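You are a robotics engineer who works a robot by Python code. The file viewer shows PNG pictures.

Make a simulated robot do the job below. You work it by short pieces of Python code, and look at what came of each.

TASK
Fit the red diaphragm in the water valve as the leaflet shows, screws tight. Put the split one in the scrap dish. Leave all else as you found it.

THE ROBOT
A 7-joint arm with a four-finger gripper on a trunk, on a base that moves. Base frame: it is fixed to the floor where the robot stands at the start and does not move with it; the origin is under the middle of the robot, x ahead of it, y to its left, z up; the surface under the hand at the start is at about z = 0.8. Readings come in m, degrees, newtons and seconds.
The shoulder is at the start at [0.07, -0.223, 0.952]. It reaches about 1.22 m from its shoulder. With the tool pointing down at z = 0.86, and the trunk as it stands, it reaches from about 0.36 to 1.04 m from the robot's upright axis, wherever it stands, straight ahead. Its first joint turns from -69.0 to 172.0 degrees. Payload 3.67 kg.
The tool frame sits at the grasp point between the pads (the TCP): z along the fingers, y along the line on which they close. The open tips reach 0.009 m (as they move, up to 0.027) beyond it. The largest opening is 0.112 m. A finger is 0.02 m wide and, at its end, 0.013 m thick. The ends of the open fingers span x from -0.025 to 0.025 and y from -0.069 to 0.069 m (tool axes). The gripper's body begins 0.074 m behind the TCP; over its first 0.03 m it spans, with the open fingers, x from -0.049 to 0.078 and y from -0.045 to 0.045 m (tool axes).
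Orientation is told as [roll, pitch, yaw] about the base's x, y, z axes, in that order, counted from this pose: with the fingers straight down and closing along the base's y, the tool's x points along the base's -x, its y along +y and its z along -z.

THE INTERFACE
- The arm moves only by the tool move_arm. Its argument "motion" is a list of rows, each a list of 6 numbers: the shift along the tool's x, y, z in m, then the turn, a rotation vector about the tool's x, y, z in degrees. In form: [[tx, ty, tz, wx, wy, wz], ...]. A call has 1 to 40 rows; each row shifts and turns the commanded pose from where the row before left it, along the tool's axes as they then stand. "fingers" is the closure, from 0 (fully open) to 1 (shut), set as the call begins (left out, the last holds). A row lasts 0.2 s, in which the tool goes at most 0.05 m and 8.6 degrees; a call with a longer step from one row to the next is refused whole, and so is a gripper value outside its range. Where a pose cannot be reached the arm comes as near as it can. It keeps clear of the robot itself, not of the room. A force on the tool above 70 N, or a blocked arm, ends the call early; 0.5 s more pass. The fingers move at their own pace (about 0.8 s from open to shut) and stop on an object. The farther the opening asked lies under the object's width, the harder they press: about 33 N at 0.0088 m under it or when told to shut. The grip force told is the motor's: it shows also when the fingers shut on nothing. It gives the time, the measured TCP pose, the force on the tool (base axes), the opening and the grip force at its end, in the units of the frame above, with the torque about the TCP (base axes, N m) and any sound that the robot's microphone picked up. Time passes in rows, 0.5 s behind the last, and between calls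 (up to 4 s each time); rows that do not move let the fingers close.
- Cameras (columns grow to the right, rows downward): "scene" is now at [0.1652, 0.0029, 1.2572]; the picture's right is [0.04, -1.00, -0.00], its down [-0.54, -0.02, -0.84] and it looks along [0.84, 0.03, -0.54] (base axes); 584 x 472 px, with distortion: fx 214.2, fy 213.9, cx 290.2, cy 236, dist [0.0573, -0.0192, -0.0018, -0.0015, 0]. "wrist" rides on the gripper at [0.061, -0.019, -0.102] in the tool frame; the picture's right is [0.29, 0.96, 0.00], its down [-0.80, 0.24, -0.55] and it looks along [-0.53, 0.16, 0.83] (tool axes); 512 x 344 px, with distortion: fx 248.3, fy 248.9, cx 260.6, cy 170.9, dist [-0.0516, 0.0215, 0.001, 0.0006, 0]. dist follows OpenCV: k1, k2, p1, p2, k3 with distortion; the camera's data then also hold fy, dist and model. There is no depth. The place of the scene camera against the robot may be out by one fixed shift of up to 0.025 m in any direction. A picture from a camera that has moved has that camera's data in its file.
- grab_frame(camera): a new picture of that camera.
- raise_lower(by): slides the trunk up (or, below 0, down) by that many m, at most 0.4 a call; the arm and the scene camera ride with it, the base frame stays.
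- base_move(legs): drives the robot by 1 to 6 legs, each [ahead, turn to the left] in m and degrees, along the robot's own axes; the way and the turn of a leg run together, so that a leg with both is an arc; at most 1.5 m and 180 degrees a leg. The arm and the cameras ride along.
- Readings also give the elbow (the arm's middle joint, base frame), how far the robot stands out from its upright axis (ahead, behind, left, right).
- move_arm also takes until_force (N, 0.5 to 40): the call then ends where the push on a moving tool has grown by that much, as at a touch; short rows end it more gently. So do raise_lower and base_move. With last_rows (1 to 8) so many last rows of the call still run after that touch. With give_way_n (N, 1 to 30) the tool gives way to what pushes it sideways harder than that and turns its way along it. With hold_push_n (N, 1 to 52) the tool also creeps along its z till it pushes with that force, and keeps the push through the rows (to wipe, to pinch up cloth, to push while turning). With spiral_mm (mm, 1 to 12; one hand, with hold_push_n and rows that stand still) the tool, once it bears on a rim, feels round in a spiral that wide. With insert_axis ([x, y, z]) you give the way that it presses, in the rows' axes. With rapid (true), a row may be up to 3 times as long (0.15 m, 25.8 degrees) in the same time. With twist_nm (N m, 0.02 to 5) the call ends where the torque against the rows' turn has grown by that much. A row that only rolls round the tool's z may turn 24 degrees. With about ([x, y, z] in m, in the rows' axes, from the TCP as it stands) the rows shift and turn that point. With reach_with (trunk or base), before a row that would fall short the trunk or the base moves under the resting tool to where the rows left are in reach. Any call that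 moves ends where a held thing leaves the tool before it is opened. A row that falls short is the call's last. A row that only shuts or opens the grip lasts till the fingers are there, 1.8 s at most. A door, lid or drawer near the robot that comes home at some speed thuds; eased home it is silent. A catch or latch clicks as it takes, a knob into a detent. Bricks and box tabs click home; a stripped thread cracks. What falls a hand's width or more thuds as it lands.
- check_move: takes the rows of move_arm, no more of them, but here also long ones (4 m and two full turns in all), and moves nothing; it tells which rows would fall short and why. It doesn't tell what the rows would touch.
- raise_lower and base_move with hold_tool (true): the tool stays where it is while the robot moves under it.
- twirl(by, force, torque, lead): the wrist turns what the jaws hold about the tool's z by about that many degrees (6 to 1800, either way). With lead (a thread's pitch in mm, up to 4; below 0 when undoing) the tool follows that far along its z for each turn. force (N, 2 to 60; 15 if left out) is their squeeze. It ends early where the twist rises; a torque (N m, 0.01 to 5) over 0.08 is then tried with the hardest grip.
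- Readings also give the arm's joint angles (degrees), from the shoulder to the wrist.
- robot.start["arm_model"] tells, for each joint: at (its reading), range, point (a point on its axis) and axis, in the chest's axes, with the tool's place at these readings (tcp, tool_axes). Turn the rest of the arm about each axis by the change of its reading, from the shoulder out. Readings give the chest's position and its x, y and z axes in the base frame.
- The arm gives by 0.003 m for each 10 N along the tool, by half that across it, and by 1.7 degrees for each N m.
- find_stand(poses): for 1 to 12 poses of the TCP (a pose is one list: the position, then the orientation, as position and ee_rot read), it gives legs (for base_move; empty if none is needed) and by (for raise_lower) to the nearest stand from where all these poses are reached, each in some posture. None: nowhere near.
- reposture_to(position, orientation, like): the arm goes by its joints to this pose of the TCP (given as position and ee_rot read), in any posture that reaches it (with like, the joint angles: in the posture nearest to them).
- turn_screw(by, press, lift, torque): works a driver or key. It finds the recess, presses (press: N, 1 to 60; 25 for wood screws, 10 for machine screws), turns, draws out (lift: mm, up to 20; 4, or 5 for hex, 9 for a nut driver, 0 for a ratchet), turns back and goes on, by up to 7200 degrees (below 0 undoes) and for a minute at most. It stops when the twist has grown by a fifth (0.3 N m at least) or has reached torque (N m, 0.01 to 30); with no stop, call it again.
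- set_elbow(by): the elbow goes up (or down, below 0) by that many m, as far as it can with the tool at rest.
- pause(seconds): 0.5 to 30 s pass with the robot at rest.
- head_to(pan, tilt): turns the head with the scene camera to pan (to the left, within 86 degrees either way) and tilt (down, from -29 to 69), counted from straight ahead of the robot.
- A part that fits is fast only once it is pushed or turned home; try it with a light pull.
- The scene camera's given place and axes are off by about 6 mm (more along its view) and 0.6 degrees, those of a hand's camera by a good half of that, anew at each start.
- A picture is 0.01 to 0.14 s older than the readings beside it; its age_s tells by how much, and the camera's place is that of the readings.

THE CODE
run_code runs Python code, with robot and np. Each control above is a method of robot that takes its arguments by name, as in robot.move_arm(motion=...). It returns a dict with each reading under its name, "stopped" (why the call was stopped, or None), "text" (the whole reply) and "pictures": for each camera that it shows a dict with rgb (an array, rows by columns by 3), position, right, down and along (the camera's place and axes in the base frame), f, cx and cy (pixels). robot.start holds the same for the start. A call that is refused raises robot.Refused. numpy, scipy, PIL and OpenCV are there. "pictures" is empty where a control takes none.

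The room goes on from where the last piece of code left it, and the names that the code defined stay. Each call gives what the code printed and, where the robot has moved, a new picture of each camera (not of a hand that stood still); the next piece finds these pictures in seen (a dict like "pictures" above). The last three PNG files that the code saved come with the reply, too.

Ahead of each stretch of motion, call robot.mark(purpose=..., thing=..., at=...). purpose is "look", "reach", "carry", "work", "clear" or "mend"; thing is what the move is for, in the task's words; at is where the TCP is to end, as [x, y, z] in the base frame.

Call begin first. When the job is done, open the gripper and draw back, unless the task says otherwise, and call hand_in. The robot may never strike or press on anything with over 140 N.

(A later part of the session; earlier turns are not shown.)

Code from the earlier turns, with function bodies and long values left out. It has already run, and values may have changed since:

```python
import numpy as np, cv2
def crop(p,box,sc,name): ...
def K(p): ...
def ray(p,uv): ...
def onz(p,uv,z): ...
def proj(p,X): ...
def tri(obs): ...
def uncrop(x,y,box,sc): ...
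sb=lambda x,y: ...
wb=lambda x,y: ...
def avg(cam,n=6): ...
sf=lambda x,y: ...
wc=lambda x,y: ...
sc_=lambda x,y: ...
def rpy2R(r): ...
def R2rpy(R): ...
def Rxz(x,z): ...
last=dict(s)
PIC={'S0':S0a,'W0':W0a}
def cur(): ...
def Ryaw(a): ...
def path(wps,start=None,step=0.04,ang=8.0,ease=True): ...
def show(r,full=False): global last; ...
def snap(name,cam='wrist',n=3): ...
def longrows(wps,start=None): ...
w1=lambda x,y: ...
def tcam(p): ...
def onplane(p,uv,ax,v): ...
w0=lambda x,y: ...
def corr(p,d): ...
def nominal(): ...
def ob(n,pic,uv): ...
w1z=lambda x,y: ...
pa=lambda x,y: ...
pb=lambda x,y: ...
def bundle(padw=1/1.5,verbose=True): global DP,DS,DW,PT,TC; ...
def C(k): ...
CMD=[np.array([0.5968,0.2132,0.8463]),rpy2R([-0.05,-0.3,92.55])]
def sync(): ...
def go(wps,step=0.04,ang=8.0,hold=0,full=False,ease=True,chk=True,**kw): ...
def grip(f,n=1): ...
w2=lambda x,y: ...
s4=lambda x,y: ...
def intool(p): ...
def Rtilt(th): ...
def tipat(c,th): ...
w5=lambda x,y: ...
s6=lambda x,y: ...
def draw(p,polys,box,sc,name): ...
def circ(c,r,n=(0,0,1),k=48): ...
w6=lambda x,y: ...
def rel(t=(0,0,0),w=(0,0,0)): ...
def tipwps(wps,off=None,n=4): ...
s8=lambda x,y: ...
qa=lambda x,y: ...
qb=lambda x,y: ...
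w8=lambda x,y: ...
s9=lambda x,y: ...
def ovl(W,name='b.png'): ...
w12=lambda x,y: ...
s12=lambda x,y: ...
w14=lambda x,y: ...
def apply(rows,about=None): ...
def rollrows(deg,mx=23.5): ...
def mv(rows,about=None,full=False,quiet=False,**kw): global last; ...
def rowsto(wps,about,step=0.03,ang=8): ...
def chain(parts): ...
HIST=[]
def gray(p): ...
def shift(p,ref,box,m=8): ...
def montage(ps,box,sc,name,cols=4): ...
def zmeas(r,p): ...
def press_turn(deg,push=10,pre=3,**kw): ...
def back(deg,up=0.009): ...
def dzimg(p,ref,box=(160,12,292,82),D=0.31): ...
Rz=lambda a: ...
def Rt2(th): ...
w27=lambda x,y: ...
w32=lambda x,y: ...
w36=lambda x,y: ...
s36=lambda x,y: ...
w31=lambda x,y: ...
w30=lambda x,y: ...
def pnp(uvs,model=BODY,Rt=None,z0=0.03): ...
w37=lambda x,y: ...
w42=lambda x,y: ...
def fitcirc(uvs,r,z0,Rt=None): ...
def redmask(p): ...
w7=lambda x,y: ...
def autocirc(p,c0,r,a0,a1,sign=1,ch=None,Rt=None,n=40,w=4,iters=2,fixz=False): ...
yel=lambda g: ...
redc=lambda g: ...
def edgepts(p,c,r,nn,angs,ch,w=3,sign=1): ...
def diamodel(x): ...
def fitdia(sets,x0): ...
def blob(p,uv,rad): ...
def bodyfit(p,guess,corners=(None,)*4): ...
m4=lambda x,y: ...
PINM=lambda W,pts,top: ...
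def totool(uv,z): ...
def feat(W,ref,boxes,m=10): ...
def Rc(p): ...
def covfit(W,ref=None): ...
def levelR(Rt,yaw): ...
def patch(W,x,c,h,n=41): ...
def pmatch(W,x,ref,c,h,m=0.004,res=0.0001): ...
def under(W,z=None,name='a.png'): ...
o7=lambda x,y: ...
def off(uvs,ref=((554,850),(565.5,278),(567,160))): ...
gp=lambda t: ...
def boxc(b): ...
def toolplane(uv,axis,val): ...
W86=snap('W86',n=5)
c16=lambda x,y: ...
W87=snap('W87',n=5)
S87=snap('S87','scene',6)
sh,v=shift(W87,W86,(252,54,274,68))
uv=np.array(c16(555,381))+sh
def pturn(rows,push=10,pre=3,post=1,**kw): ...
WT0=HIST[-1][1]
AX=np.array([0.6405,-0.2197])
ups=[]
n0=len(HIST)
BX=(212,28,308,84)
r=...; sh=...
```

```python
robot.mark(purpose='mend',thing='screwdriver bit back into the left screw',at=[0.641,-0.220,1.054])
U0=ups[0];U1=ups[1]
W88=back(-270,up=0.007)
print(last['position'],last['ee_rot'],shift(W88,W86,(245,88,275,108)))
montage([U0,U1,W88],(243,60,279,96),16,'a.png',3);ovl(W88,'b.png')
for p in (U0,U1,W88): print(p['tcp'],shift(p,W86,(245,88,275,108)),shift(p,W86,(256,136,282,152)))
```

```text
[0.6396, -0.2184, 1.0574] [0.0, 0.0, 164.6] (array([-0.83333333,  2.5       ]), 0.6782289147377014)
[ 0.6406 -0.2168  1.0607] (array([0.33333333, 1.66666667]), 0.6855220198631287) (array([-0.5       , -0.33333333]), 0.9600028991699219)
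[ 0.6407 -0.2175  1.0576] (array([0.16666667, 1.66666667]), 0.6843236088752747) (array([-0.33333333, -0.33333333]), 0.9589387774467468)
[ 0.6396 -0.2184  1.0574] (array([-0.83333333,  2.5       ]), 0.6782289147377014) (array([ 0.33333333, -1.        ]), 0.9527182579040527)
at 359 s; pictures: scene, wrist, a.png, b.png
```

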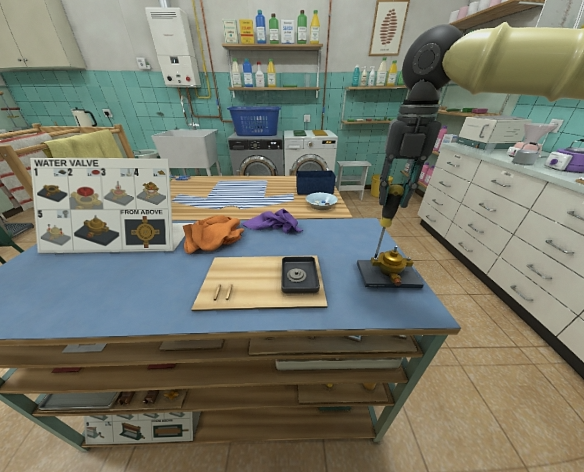

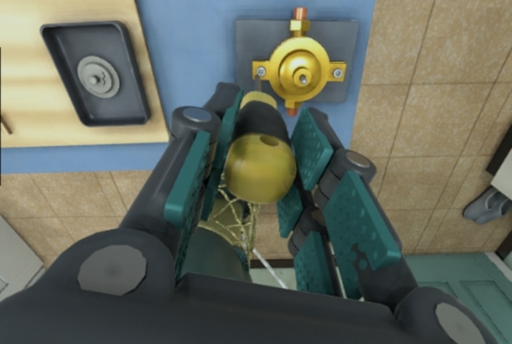

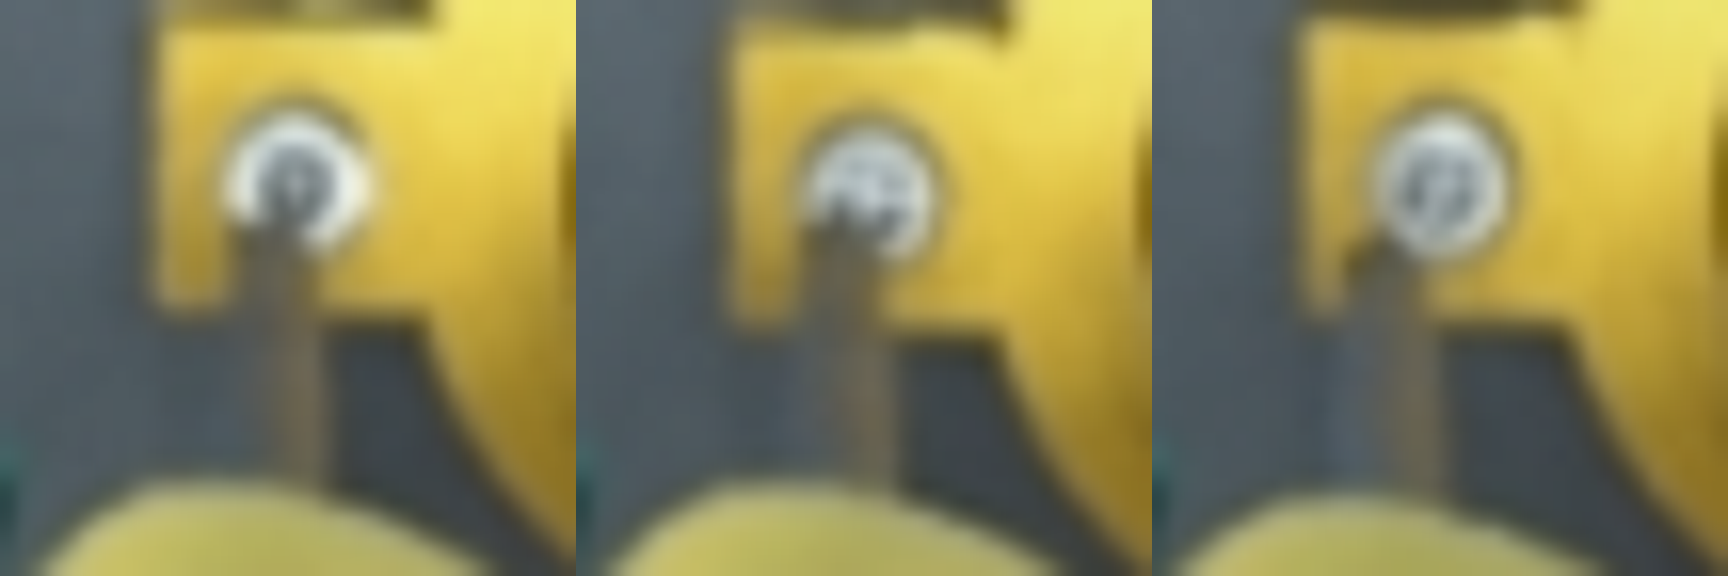

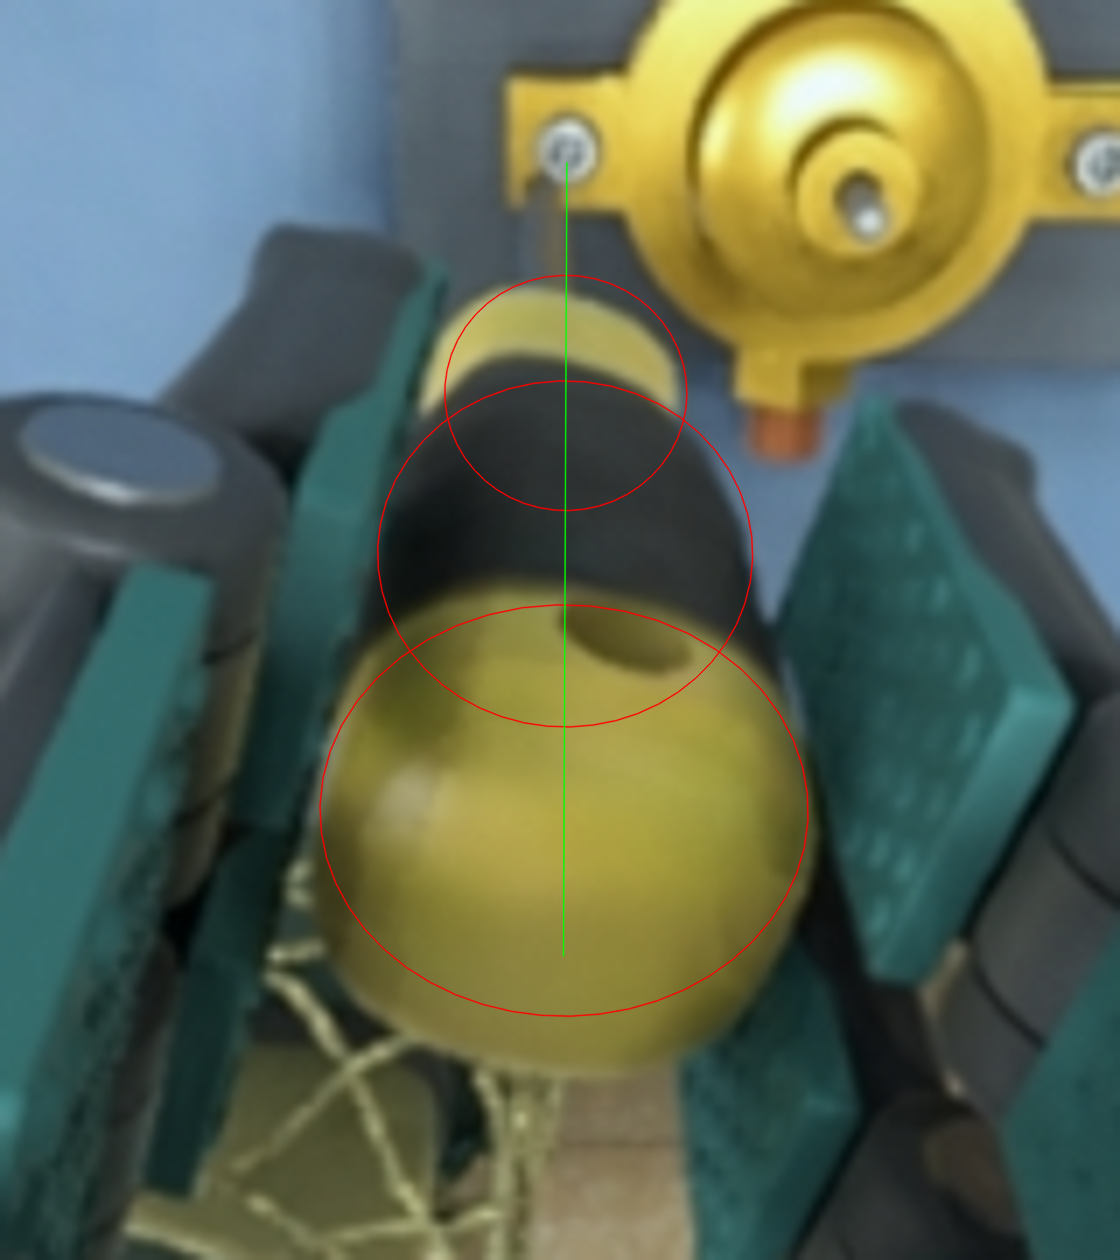

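```python
tipT0=totool(np.array(uncrop(422,355,(225,45),12)),0.1895);print('tip when seated',tipT0.round(4))
m16=lambda x,y:np.array(uncrop(x,y,(243,60),16))
uvt=proj(TC,np.r_[tipT0[:2],0.191])[0];print(uvt, m16(275,200))
tipnow=totool(uvt+[-2.3,1.45],0.191);scr=totool(m16(291,187),0.193);print('tip',tipnow.round(4),'screw',scr.round(4),(scr-tipnow).round(4))
for p,c,z in [(U0,(296,184),0.196),(U1,(294,197),0.194)]: print('screw',totool(m16(*c),z).round(4),zmeas({'position':p['tcp']},p))
print(zmeas(last,W88),CMD[0])
```

```text
tip when seated [-0.0012 -0.0005  0.1895]
[259.71327022  73.81852146] [259.71875  72.03125]
tip [-0.0035 -0.0025  0.191 ] screw [ 1.40e-03 -1.00e-04  1.93e-01] [0.0048 0.0024 0.002 ]
screw [0.0011 0.0003 0.196 ] 1.0608371601943514
screw [0.0006 0.0003 0.194 ] 1.0577830027318873
1.0572849945486869 [ 0.6405   -0.2197    1.058944]
at 359 s; pictures: none, as the robot has not moved
```

```python
r=go([rel((0.0046,0.0023,0.0))],step=0.003,hold=2)
W89=snap('W89',n=4)
sh,v=shift(W89,W88,(250,57,274,72));print(sh,v)
print('screw',totool(m16(291,187)+sh,zmeas(last,W89)-0.8648).round(4),'tip',tipnow.round(4),zmeas(last,W89))
montage([W88,W89,PIC['WL0']],(243,60,279,96),16,'a.png',3)
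```

```text
{'t': 360.1, 'position': [0.6441, -0.2219, 1.0568], 'ee_rot': [0.0, 0.0, 164.5], 'ft_force': [-0.5, 0.4, -0.4], 'torque': [-0.02, 0.01, -0.01], 'opening': 0.032, 'gripper_force': 33.0, 'joint angles': [139.0, 47.1, 64.8, 105.9, -56.3, -94.2, -111.9], 'elbow': [0.33, -0.5827, 1.2245]} {'stopped': None, 'mean force': [-0.06, -0.23, -0.84], "joints allow a turn about the tool's z of": [340.0, -60.0]}
  err mm [-0.2  1.2 -2.1] deg [ 0.  -0.  -0.5]
[-2.66666667  3.83333333] 0.9749375581741333
screw [-0.0032 -0.0019  0.192 ] tip [-0.0035 -0.0025  0.191 ] 1.0567843083493003
at 360 s; pictures: scene, wrist, a.png
```

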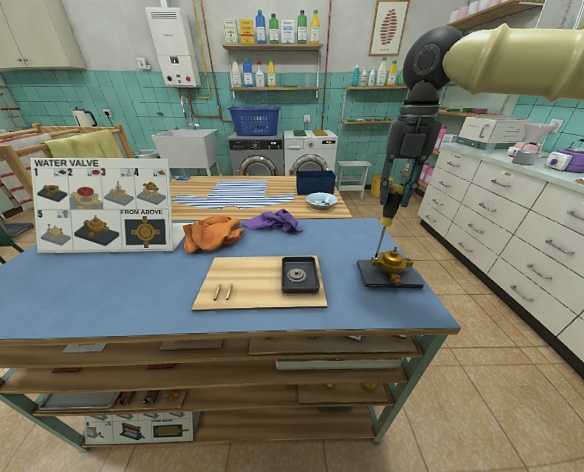

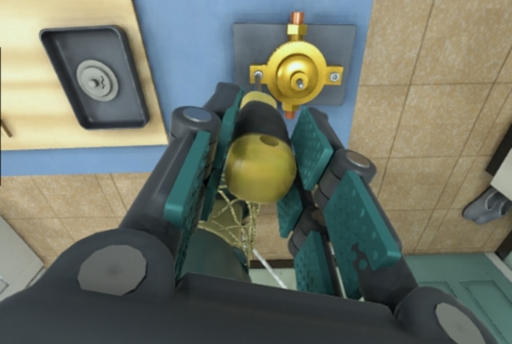

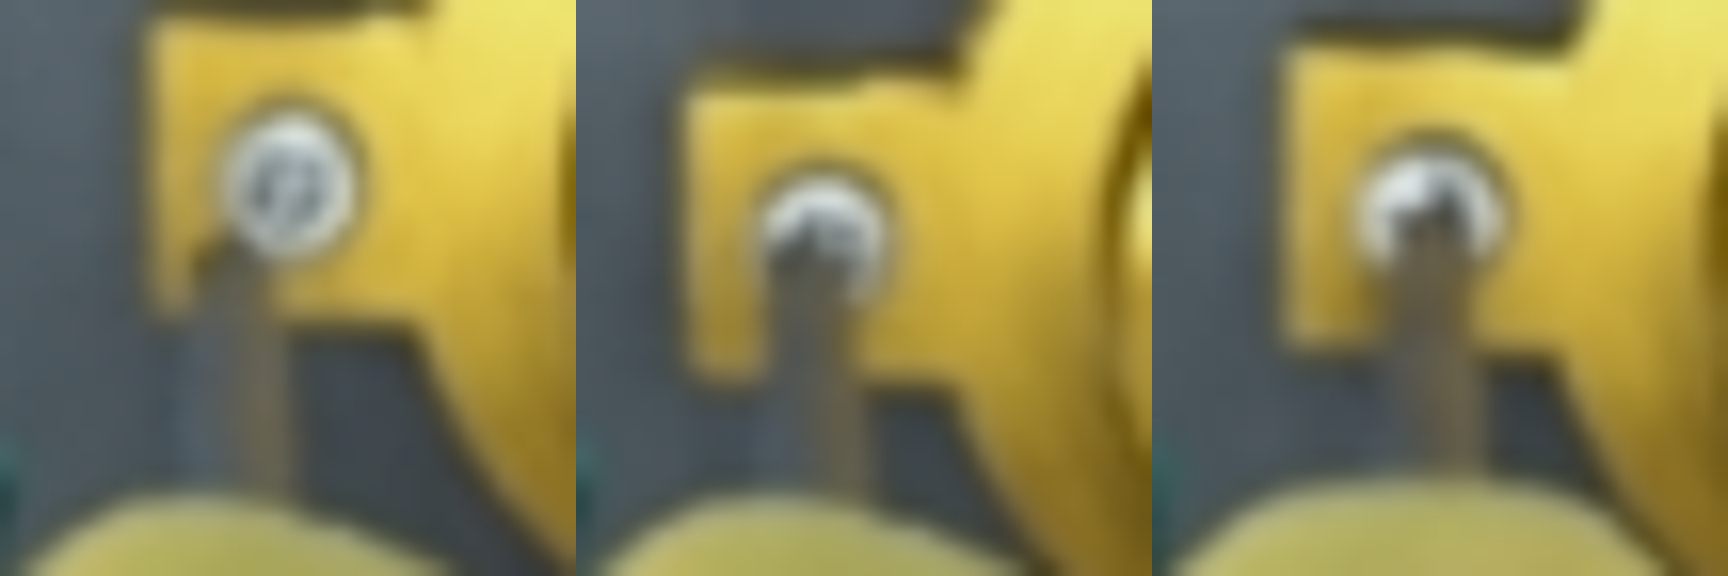

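```python
r=mv([[0.0001,0.0009,0.0003,0,0,0],[0,0,0.0015,0,0,0]]+[[0]*6]*4,hold_push_n=10)
W90=snap('W90',n=4);z=zmeas(r,W90);CMD[0][2]=z-0.0003*max(r['ft_force'][2],0)-0.0005;print(z,shift(W90,W88,(245,88,275,108)))
montage([W89,W90,PIC['WL0']],(243,60,279,96),16,'a.png',3)
```

```text
{'t': 361.5, 'position': [0.6415, -0.2227, 1.0512], 'ee_rot': [0.1, 0.1, 165.0], 'ft_force': [-1.0, -0.9, 9.6], 'torque': [-0.03, 0.08, -0.01], 'opening': 0.032, 'gripper_force': 33.2, 'joint angles': [138.9, 47.3, 64.5, 106.3, -56.6, -93.8, -112.3], 'elbow': [0.3308, -0.5853, 1.2245]} {'stopped': None, 'mean force': [-0.32, -0.79, 10.47], "joints allow a turn about the tool's z of": [350.0, -60.0]}
  err mm [-2.7  1.3 -5.9] deg [-0.1 -0.1 -0. ]
1.0521972604782488 (array([-0.16666667,  0.        ]), 0.9615985155105591)
at 362 s; pictures: scene, wrist, a.png
```

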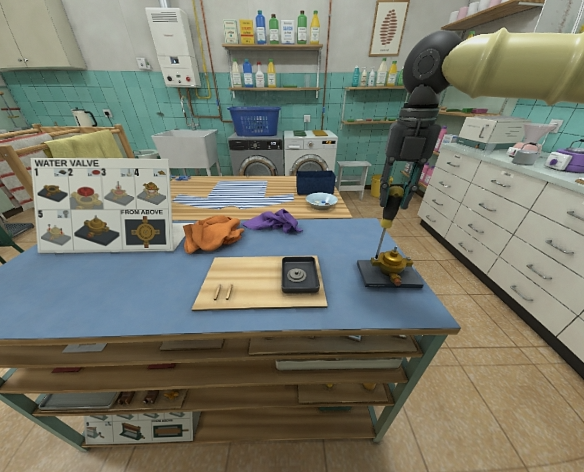

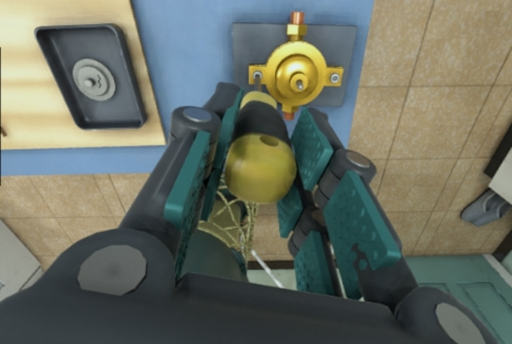

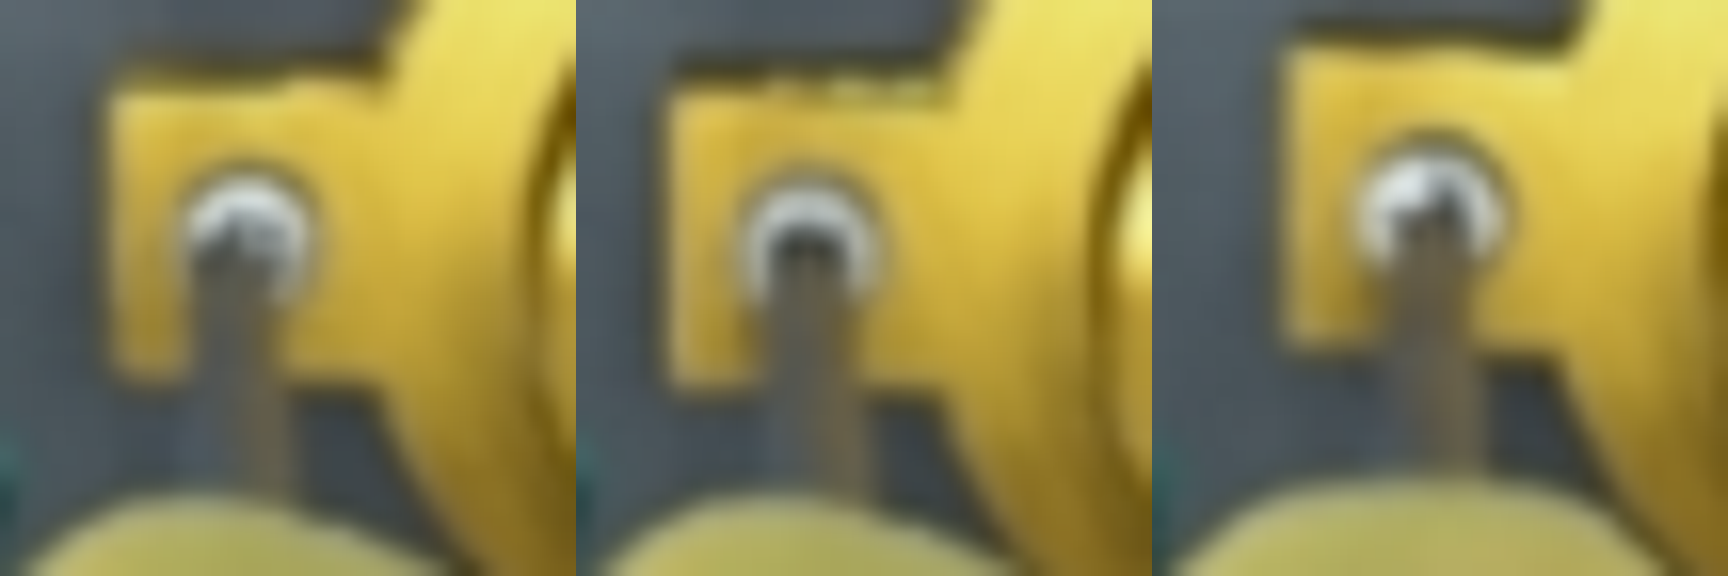

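```python
s=totool(m16(230,252),0.1885);print(s.round(4))
dxy=s[:2]+np.array([-0.0008,-0.0012])
r=mv([[dxy[0]/3,dxy[1]/3,0,0,0,0]]*3+[[0]*6]*2,hold_push_n=10)
W91=snap('W91',n=4);z=zmeas(r,W91);CMD[0][2]=z-0.0003*max(r['ft_force'][2],0)-0.0005;print(z,shift(W91,W88,(245,88,275,108)),shift(W91,U0,(245,88,275,108)),CMD[0])
sh,v=shift(W91,W90,(247,62,270,76));print('screw',totool(m16(230,252)+sh,0.1885).round(4),v)
montage([W90,W91,PIC['WL0']],(243,60,279,96),16,'a.png',3)
```

```text
[-0.0031 -0.0032  0.1885]
{'t': 362.7, 'position': [0.6403, -0.2192, 1.0533], 'ee_rot': [0.8, 0.3, 164.9], 'ft_force': [-0.7, -2.6, 9.0], 'torque': [-0.48, 0.03, -0.01], 'opening': 0.032, 'gripper_force': 32.8, 'joint angles': [139.1, 46.8, 64.4, 106.7, -56.7, -93.9, -111.6], 'elbow': [0.3295, -0.5774, 1.2255]} {'stopped': None, 'mean force': [-0.63, -2.67, 9.15], "joints allow a turn about the tool's z of": [350.0, -60.0]}
  err mm [-1.3 -0.5  4.5] deg [-0.9 -0.1 -0.1]
1.0522600958100106 (array([ 0.5       , -0.83333333]), 0.9687068462371826) (array([-0.83333333,  0.        ]), 0.9820619821548462) [ 0.64160774 -0.21873827  1.0490601 ]
screw [-0.     -0.0024  0.1885] 0.9676526784896851
at 363 s; pictures: scene, wrist, a.png
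```

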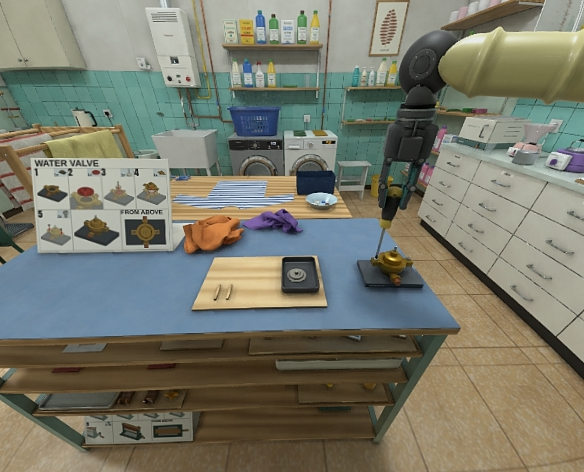

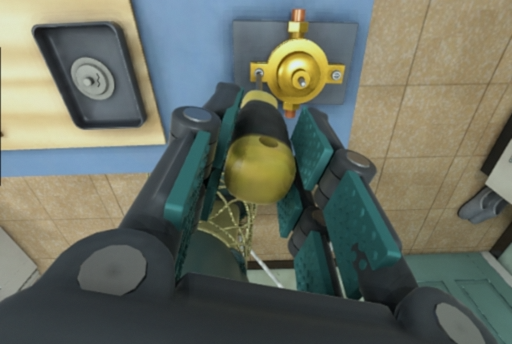

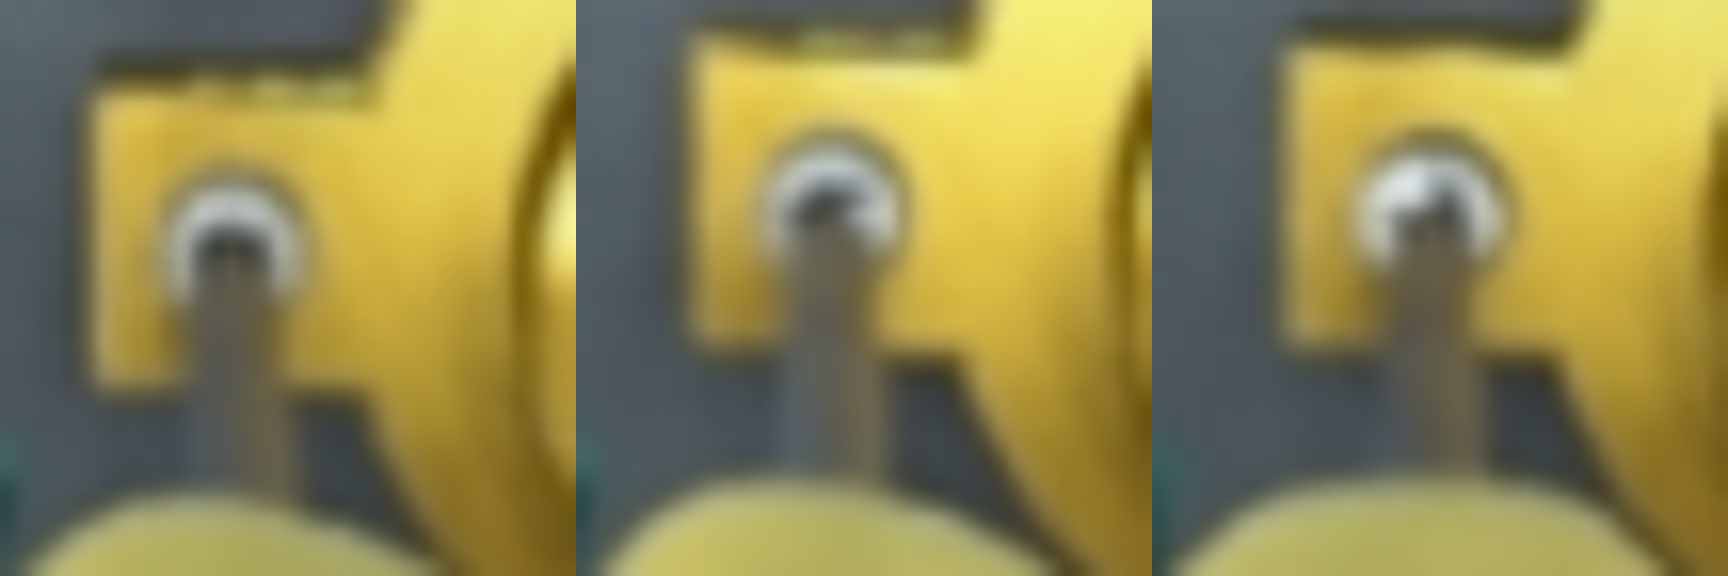

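```python
AX=np.array([0.6412,-0.2202])
robot.mark(purpose='work',thing='left screw of the water valve',at=[0.641,-0.220,1.051])
def pturn(rows,push=10,pre=3,post=1,dz=0.002,**kw):
    first=[[*(CMD[1].T@np.array([*(AX-CMD[0][:2]),0]))[:2],dz,0,0,0]]
    R0=CMD[1].copy()
    r=mv(first+[[0]*6]*pre+rows+[[0]*6]*post,hold_push_n=push,quiet=True,**kw)
    p=avg('wrist',3);p['tcp'],p['Rt']=cur();z=zmeas(r,p);CMD[0][2]=z-0.0003*max(r['ft_force'][2],0)-0.0005
    if r['stopped']: CMD[1]=Ryaw(r['ee_rot'][2])
    sh,v=shift(p,W86,(245,88,275,108))
    print(f"t {r['t']} z {z:.4f} xy {r['position'][:2]} rot {r['ee_rot']} F {r['ft_force']} T {r['torque']} open {r['opening']} collar {sh.round(1)} {v:.2f}",r['stopped'],{k:r[k] for k in r if 'sound' in k or 'heard' in k})
    HIST.append((z,p,r));return z,sh,r
z,sh,r=pturn([[0,0,0,0,0,18]]*15,push=11,pre=0,dz=0,twist_nm=0.25)
print('sink',dzimg(HIST[-1][1],WT0,box=BX,D=0.33))
montage([WT0,HIST[-1][1]],(243,60,279,96),16,'a.png',3);ovl(HIST[-1][1],'b.png')
```

```text
t 367.1 z 1.0514 xy [0.6401, -0.217] rot [0.6, 0.2, -105.3] F [0.6, -0.5, 9.8] T [-0.02, -0.28, -0.02] open 0.032 collar [-0.8  0.5] 0.95 None {}
sink -5.729932
at 367 s; pictures: scene, wrist, a.png, b.png
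```

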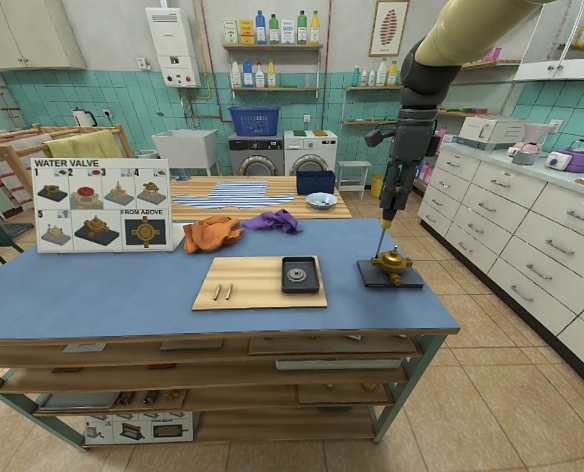

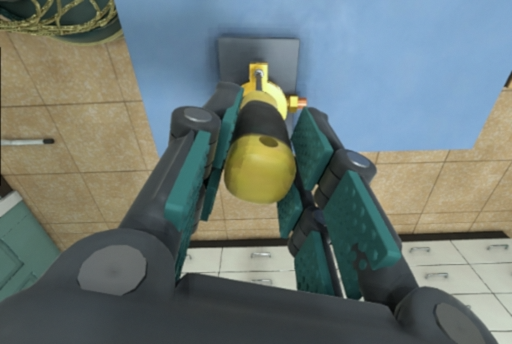

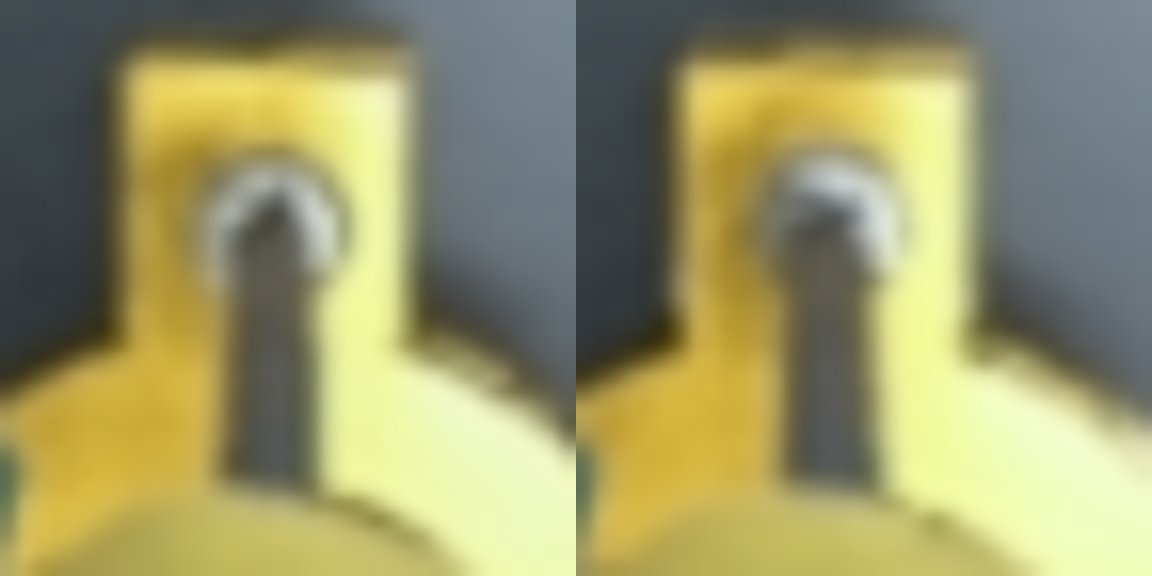

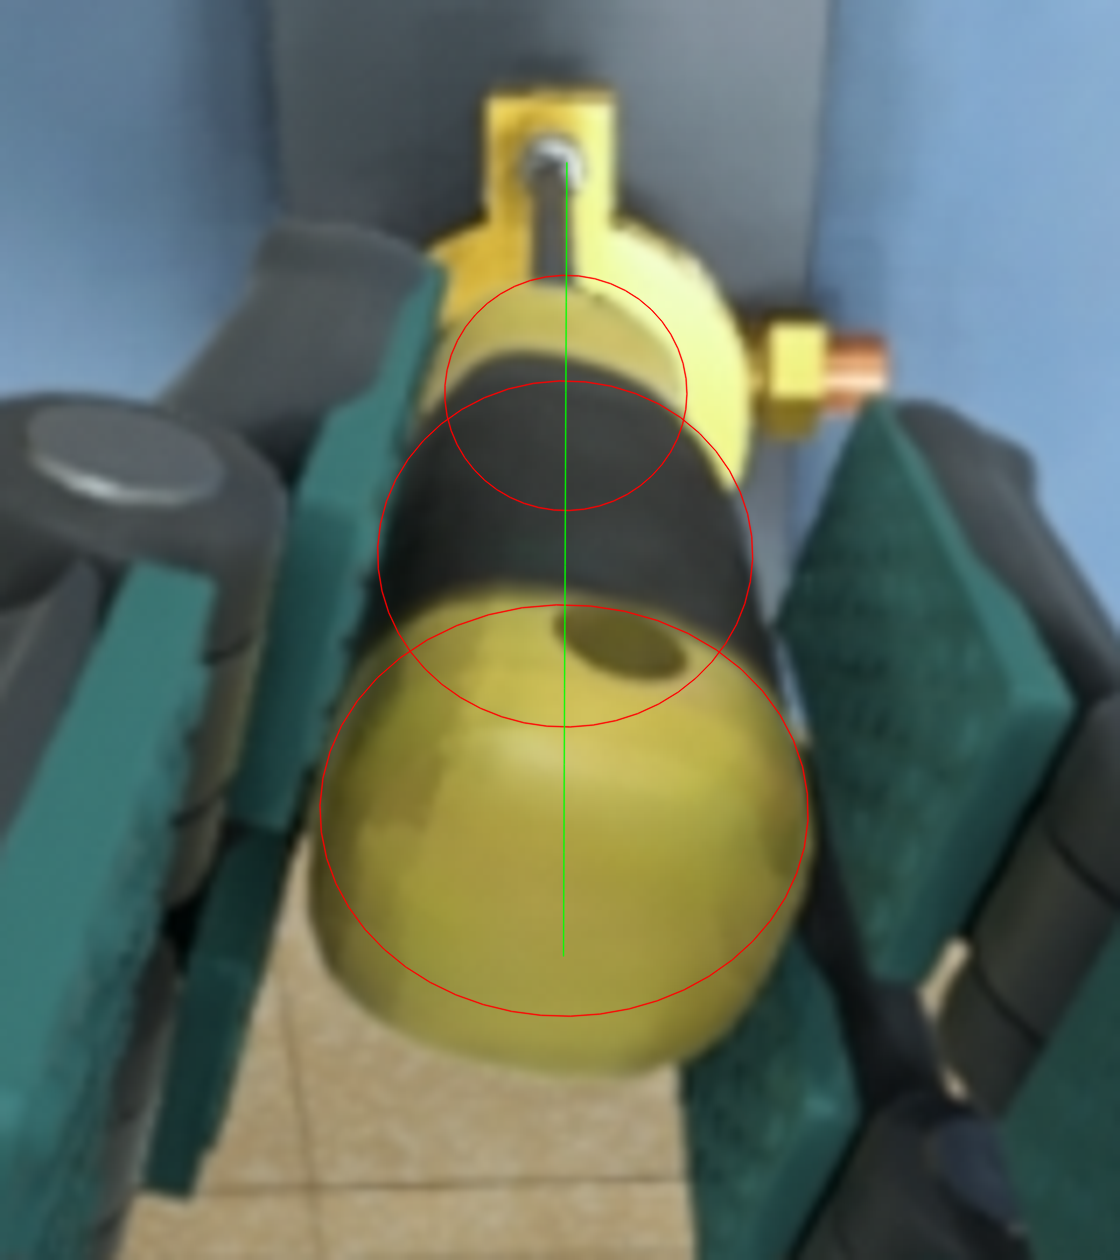

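```python
AXL2=AX.copy();WT1=HIST[-1][1];AX=np.array([0.6420,-0.3058]);z0=CMD[0][2]
tipn=np.array([-0.0008,-0.0022,0]);aim=AX-(Ryaw(165)@tipn)[:2]
robot.mark(purpose='carry',thing='screwdriver to the right screw',at=[0.642,-0.306,1.061])
rows=chain([('to',[([*CMD[0][:2],z0+0.013],None),([0.630,-0.232,1.079],None),([0.620,-0.262,1.083],None),([0.631,-0.294,1.079],None),([*aim,1.066],None)],0.025),('roll',-270),('to',[([*aim,1.0615],Ryaw(165))],0.004),('hold',1)])
t=robot.check_move(motion=rows)['text'];print(t)
if 'every' in t: r=mv(rows)
W92=snap('W92',n=4);print(zmeas(last,W92),shift(W92,W88,(245,88,275,108)),shift(W92,U0,(245,88,275,108)))
montage([W92,PIC['W19']],(243,60,279,96),16,'a.png',3);ovl(W92,'b.png')
```

```text
every row is in reach
{'t': 371.8, 'position': [0.6414, -0.3064, 1.0623], 'ee_rot': [0.2, 0.1, 164.7], 'ft_force': [0.7, 0.4, -0.3], 'torque': [-0.05, 0.03, -0.02], 'opening': 0.032, 'gripper_force': 32.6, 'joint angles': [139.1, 54.5, 65.2, 105.1, -60.0, -99.4, -117.8], 'elbow': [0.2966, -0.6284, 1.1918]} {'stopped': None, "joints allow a turn about the tool's z of": [320.0, -60.0]}
  err mm [-0.8  1.7  0.8] deg [-0.2 -0.  -0.3]
1.0616634167474825 (array([ 1.        , -0.66666667]), 0.9760286808013916) (array([-0.33333333,  0.16666667]), 0.9795553684234619)
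at 372 s; pictures: scene, wrist, a.png, b.png
```

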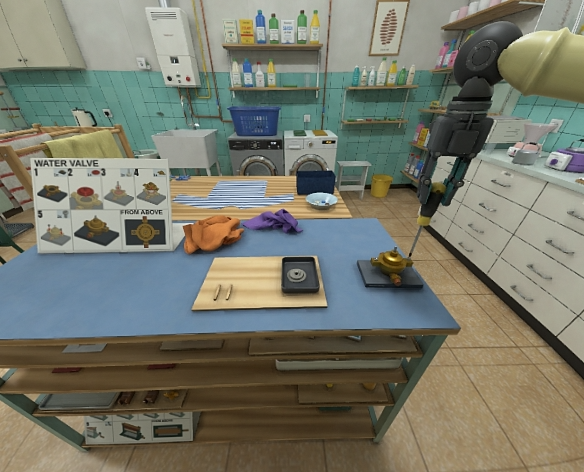

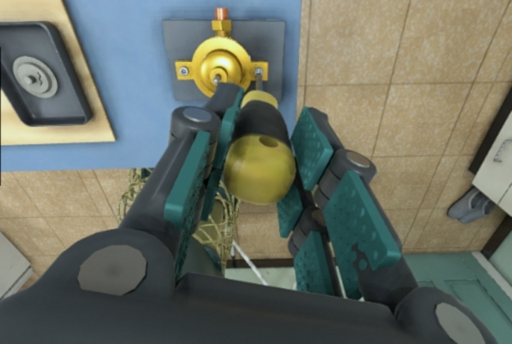

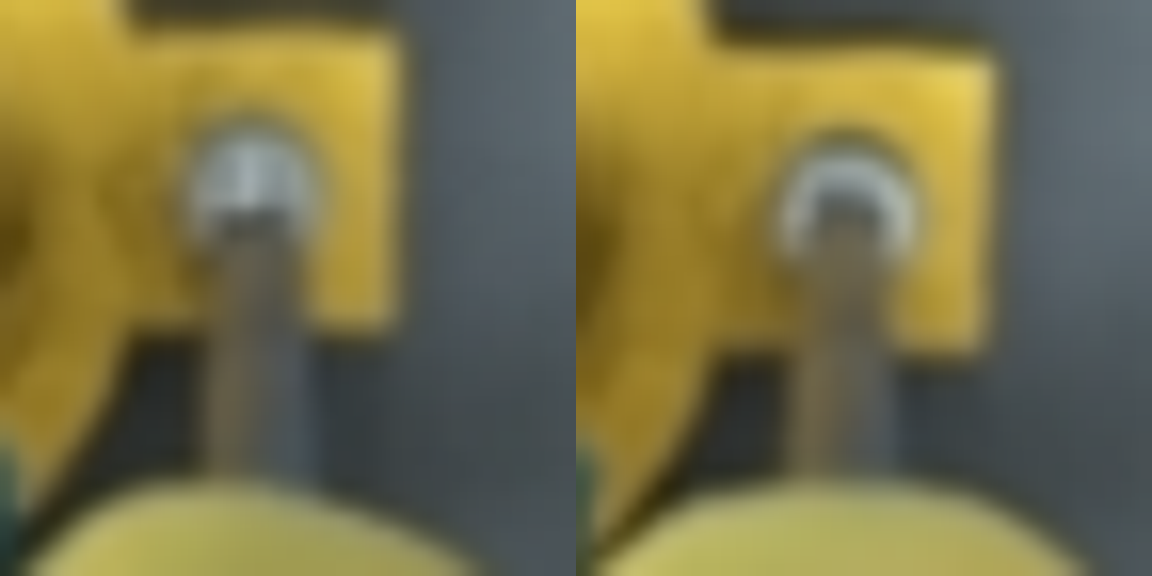

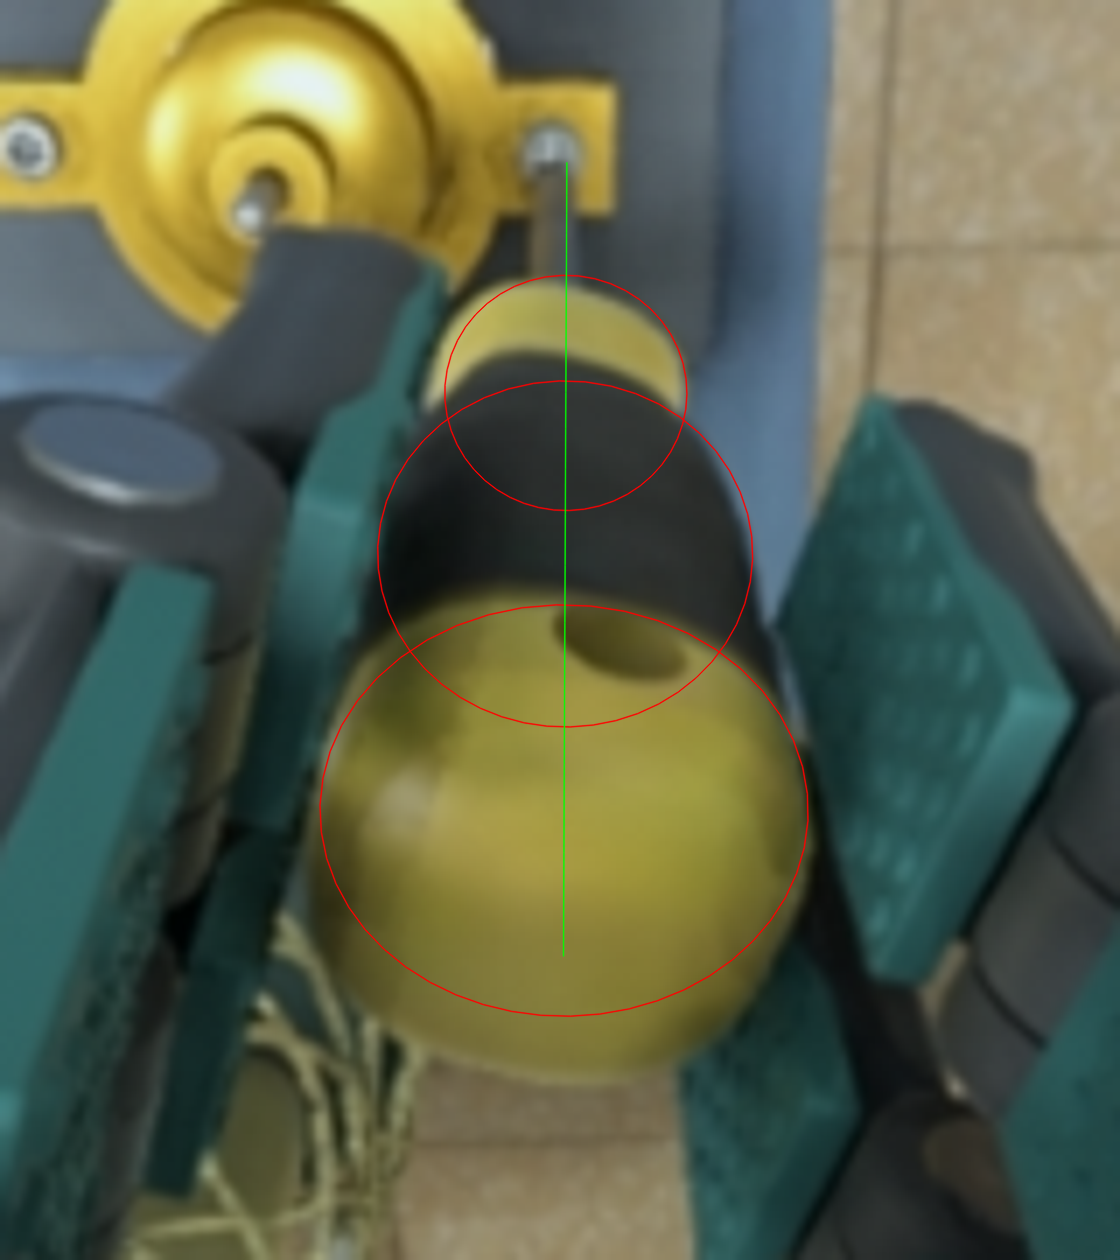

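```python
COLB=(245,88,275,108)
UV90=proj(TC,np.array([-0.0031,-0.0032,0.191]))[0]
def tipof(W): return totool(UV90+1.8*shift(W,W90,COLB)[0],0.191)
SREF={'L':(W88,m16(291,187),(250,57,274,72)),'R':(W92,m16(252,193),(246,57,272,72))}
def aimof(W,side,ztop):
    ref,uv,box=SREF[side];sh,v=shift(W,ref,box);z=zmeas({'position':W['tcp']},W)
    s=totool(uv+sh,z-ztop);t=tipof(W);return s[:2],t[:2],v,z
s,t,v,z=aimof(W92,'R',0.866);print(s.round(4),t.round(4),(s-t).round(4),v,z)
print('tip u',proj(TC,tipof(W92)),m16(260,250))
print('axis',CMD[0][:2]+(CMD[1]@np.r_[s,0])[:2])
for k,W in [('U0',U0),('U1',U1),('W89',W89)]:
    s,t,v,z=aimof(W,'L',0.865);print(k,s.round(4),t.round(4),(s-t).round(4),v,z)
```

```text
[-0.0003 -0.0025] [-0.0013 -0.0016] [ 0.0009 -0.0009] 0.999950110912323 1.0616634167474825
tip u [[258.74389228  73.58539623]] [258.78125  75.15625]
axis [ 0.64252996 -0.30562629]
U0 [0.0013 0.0005] [-0.0008 -0.0011] [0.0021 0.0016] 0.9639291763305664 1.0608164624245484
U1 [0.0009 0.0004] [-0.001  -0.0017] [0.0018 0.0021] 0.9714486598968506 1.0577623049620843
W89 [-0.0032 -0.0019] [-0.003  -0.0029] [-0.0002  0.001 ] 0.9749375581741333 1.0567636105794973
at 372 s; pictures: none, as the robot has not moved
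```

```python
robot.mark(purpose='work',thing='right screw of the water valve',at=[0.642,-0.306,1.051])
AX=np.array([0.6421,-0.3057]);SEAT=[]
def seat(W,side,ztop,push=10):
    s,t,v,z=aimof(W,side,ztop);dl=s-t;gap=z-0.191-ztop
    print('  aim',(dl*1e3).round(1),'gap',round(gap*1e3,1),round(v,2))
    rows=[[dl[0],dl[1],0,0,0,0]] if gap<0.003 else [[dl[0],dl[1],0.001,0,0,0]]
    if np.linalg.norm(dl)>0.0015 and gap<0.004:
        mv(rows,quiet=True);rows=[]
    r=mv(rows+[[0,0,0.001,0,0,0]]+[[0]*6]*3,hold_push_n=push,quiet=True)
    p=avg('wrist',3);p['tcp'],p['Rt']=cur();z=zmeas(r,p);CMD[0][2]=z-0.0003*max(r['ft_force'][2],0)-0.0005
    s,t,v,_=aimof(p,side,ztop);SEAT.append(p)
    print(f"  pressed t {r['t']} z {z:.4f} F {r['ft_force']} off {((s-t)*1e3).round(1)} tip {(t*1e3).round(1)} {v:.2f}")
    return np.linalg.norm(s-t),z
e_,z=seat(W92,'R',0.866)
montage([W92,SEAT[-1],PIC['W19']],(243,60,279,96),16,'a.png',3)
```

```text
aim [ 0.9 -0.9] gap 4.7 1.0
  pressed t 373.0 z 1.0566 F [-0.8, 0.0, 9.3] off [ 1.  -0.6] tip [-1.3 -1.6] 0.96
at 373 s; pictures: scene, wrist, a.png
```

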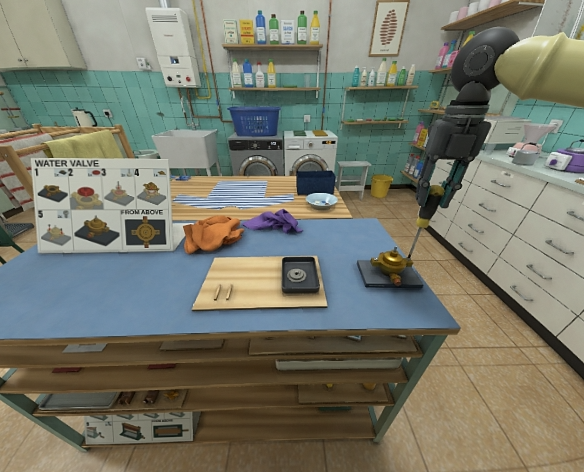

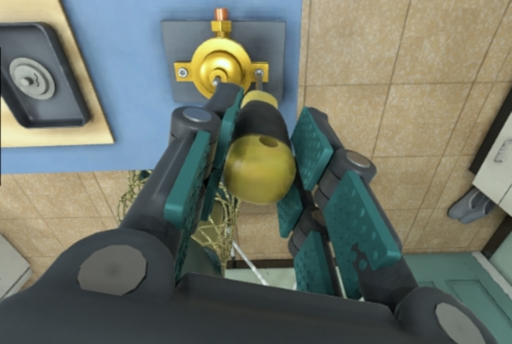

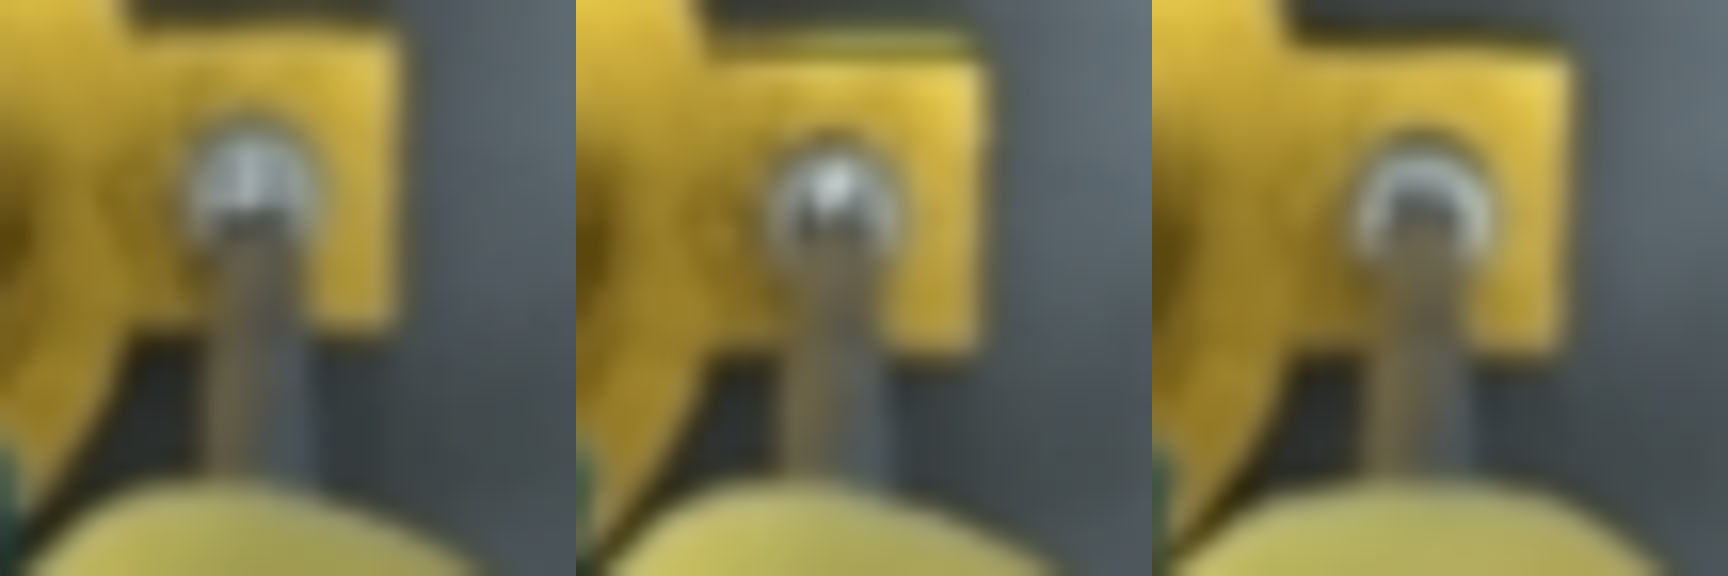

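```python
tp=tipof(SEAT[-1])
r=mv([[0.0008,-0.0003,0,0,0,0]]+[[0,0,0,0,0,8.5]]*9,about=tp,hold_push_n=10,twist_nm=0.25,quiet=True)
W93=snap('W93');z=zmeas(r,W93);CMD[0][2]=z-0.0003*max(r['ft_force'][2],0)-0.0005
print(z,r['ee_rot'],r['ft_force'],r['torque'],r['stopped'],tipof(W93).round(4),CMD[0])
montage([SEAT[-1],W93],(243,60,279,96),16,'a.png',3)
```

```text
1.0549301304089571 [0.3, 0.1, 88.2] [0.8, -0.1, 9.3] [-0.03, 0.22, -0.01] None [-0.0028 -0.0043  0.191 ] [ 0.64170444 -0.30677665  1.05164013]
at 376 s; pictures: scene, wrist, a.png
```

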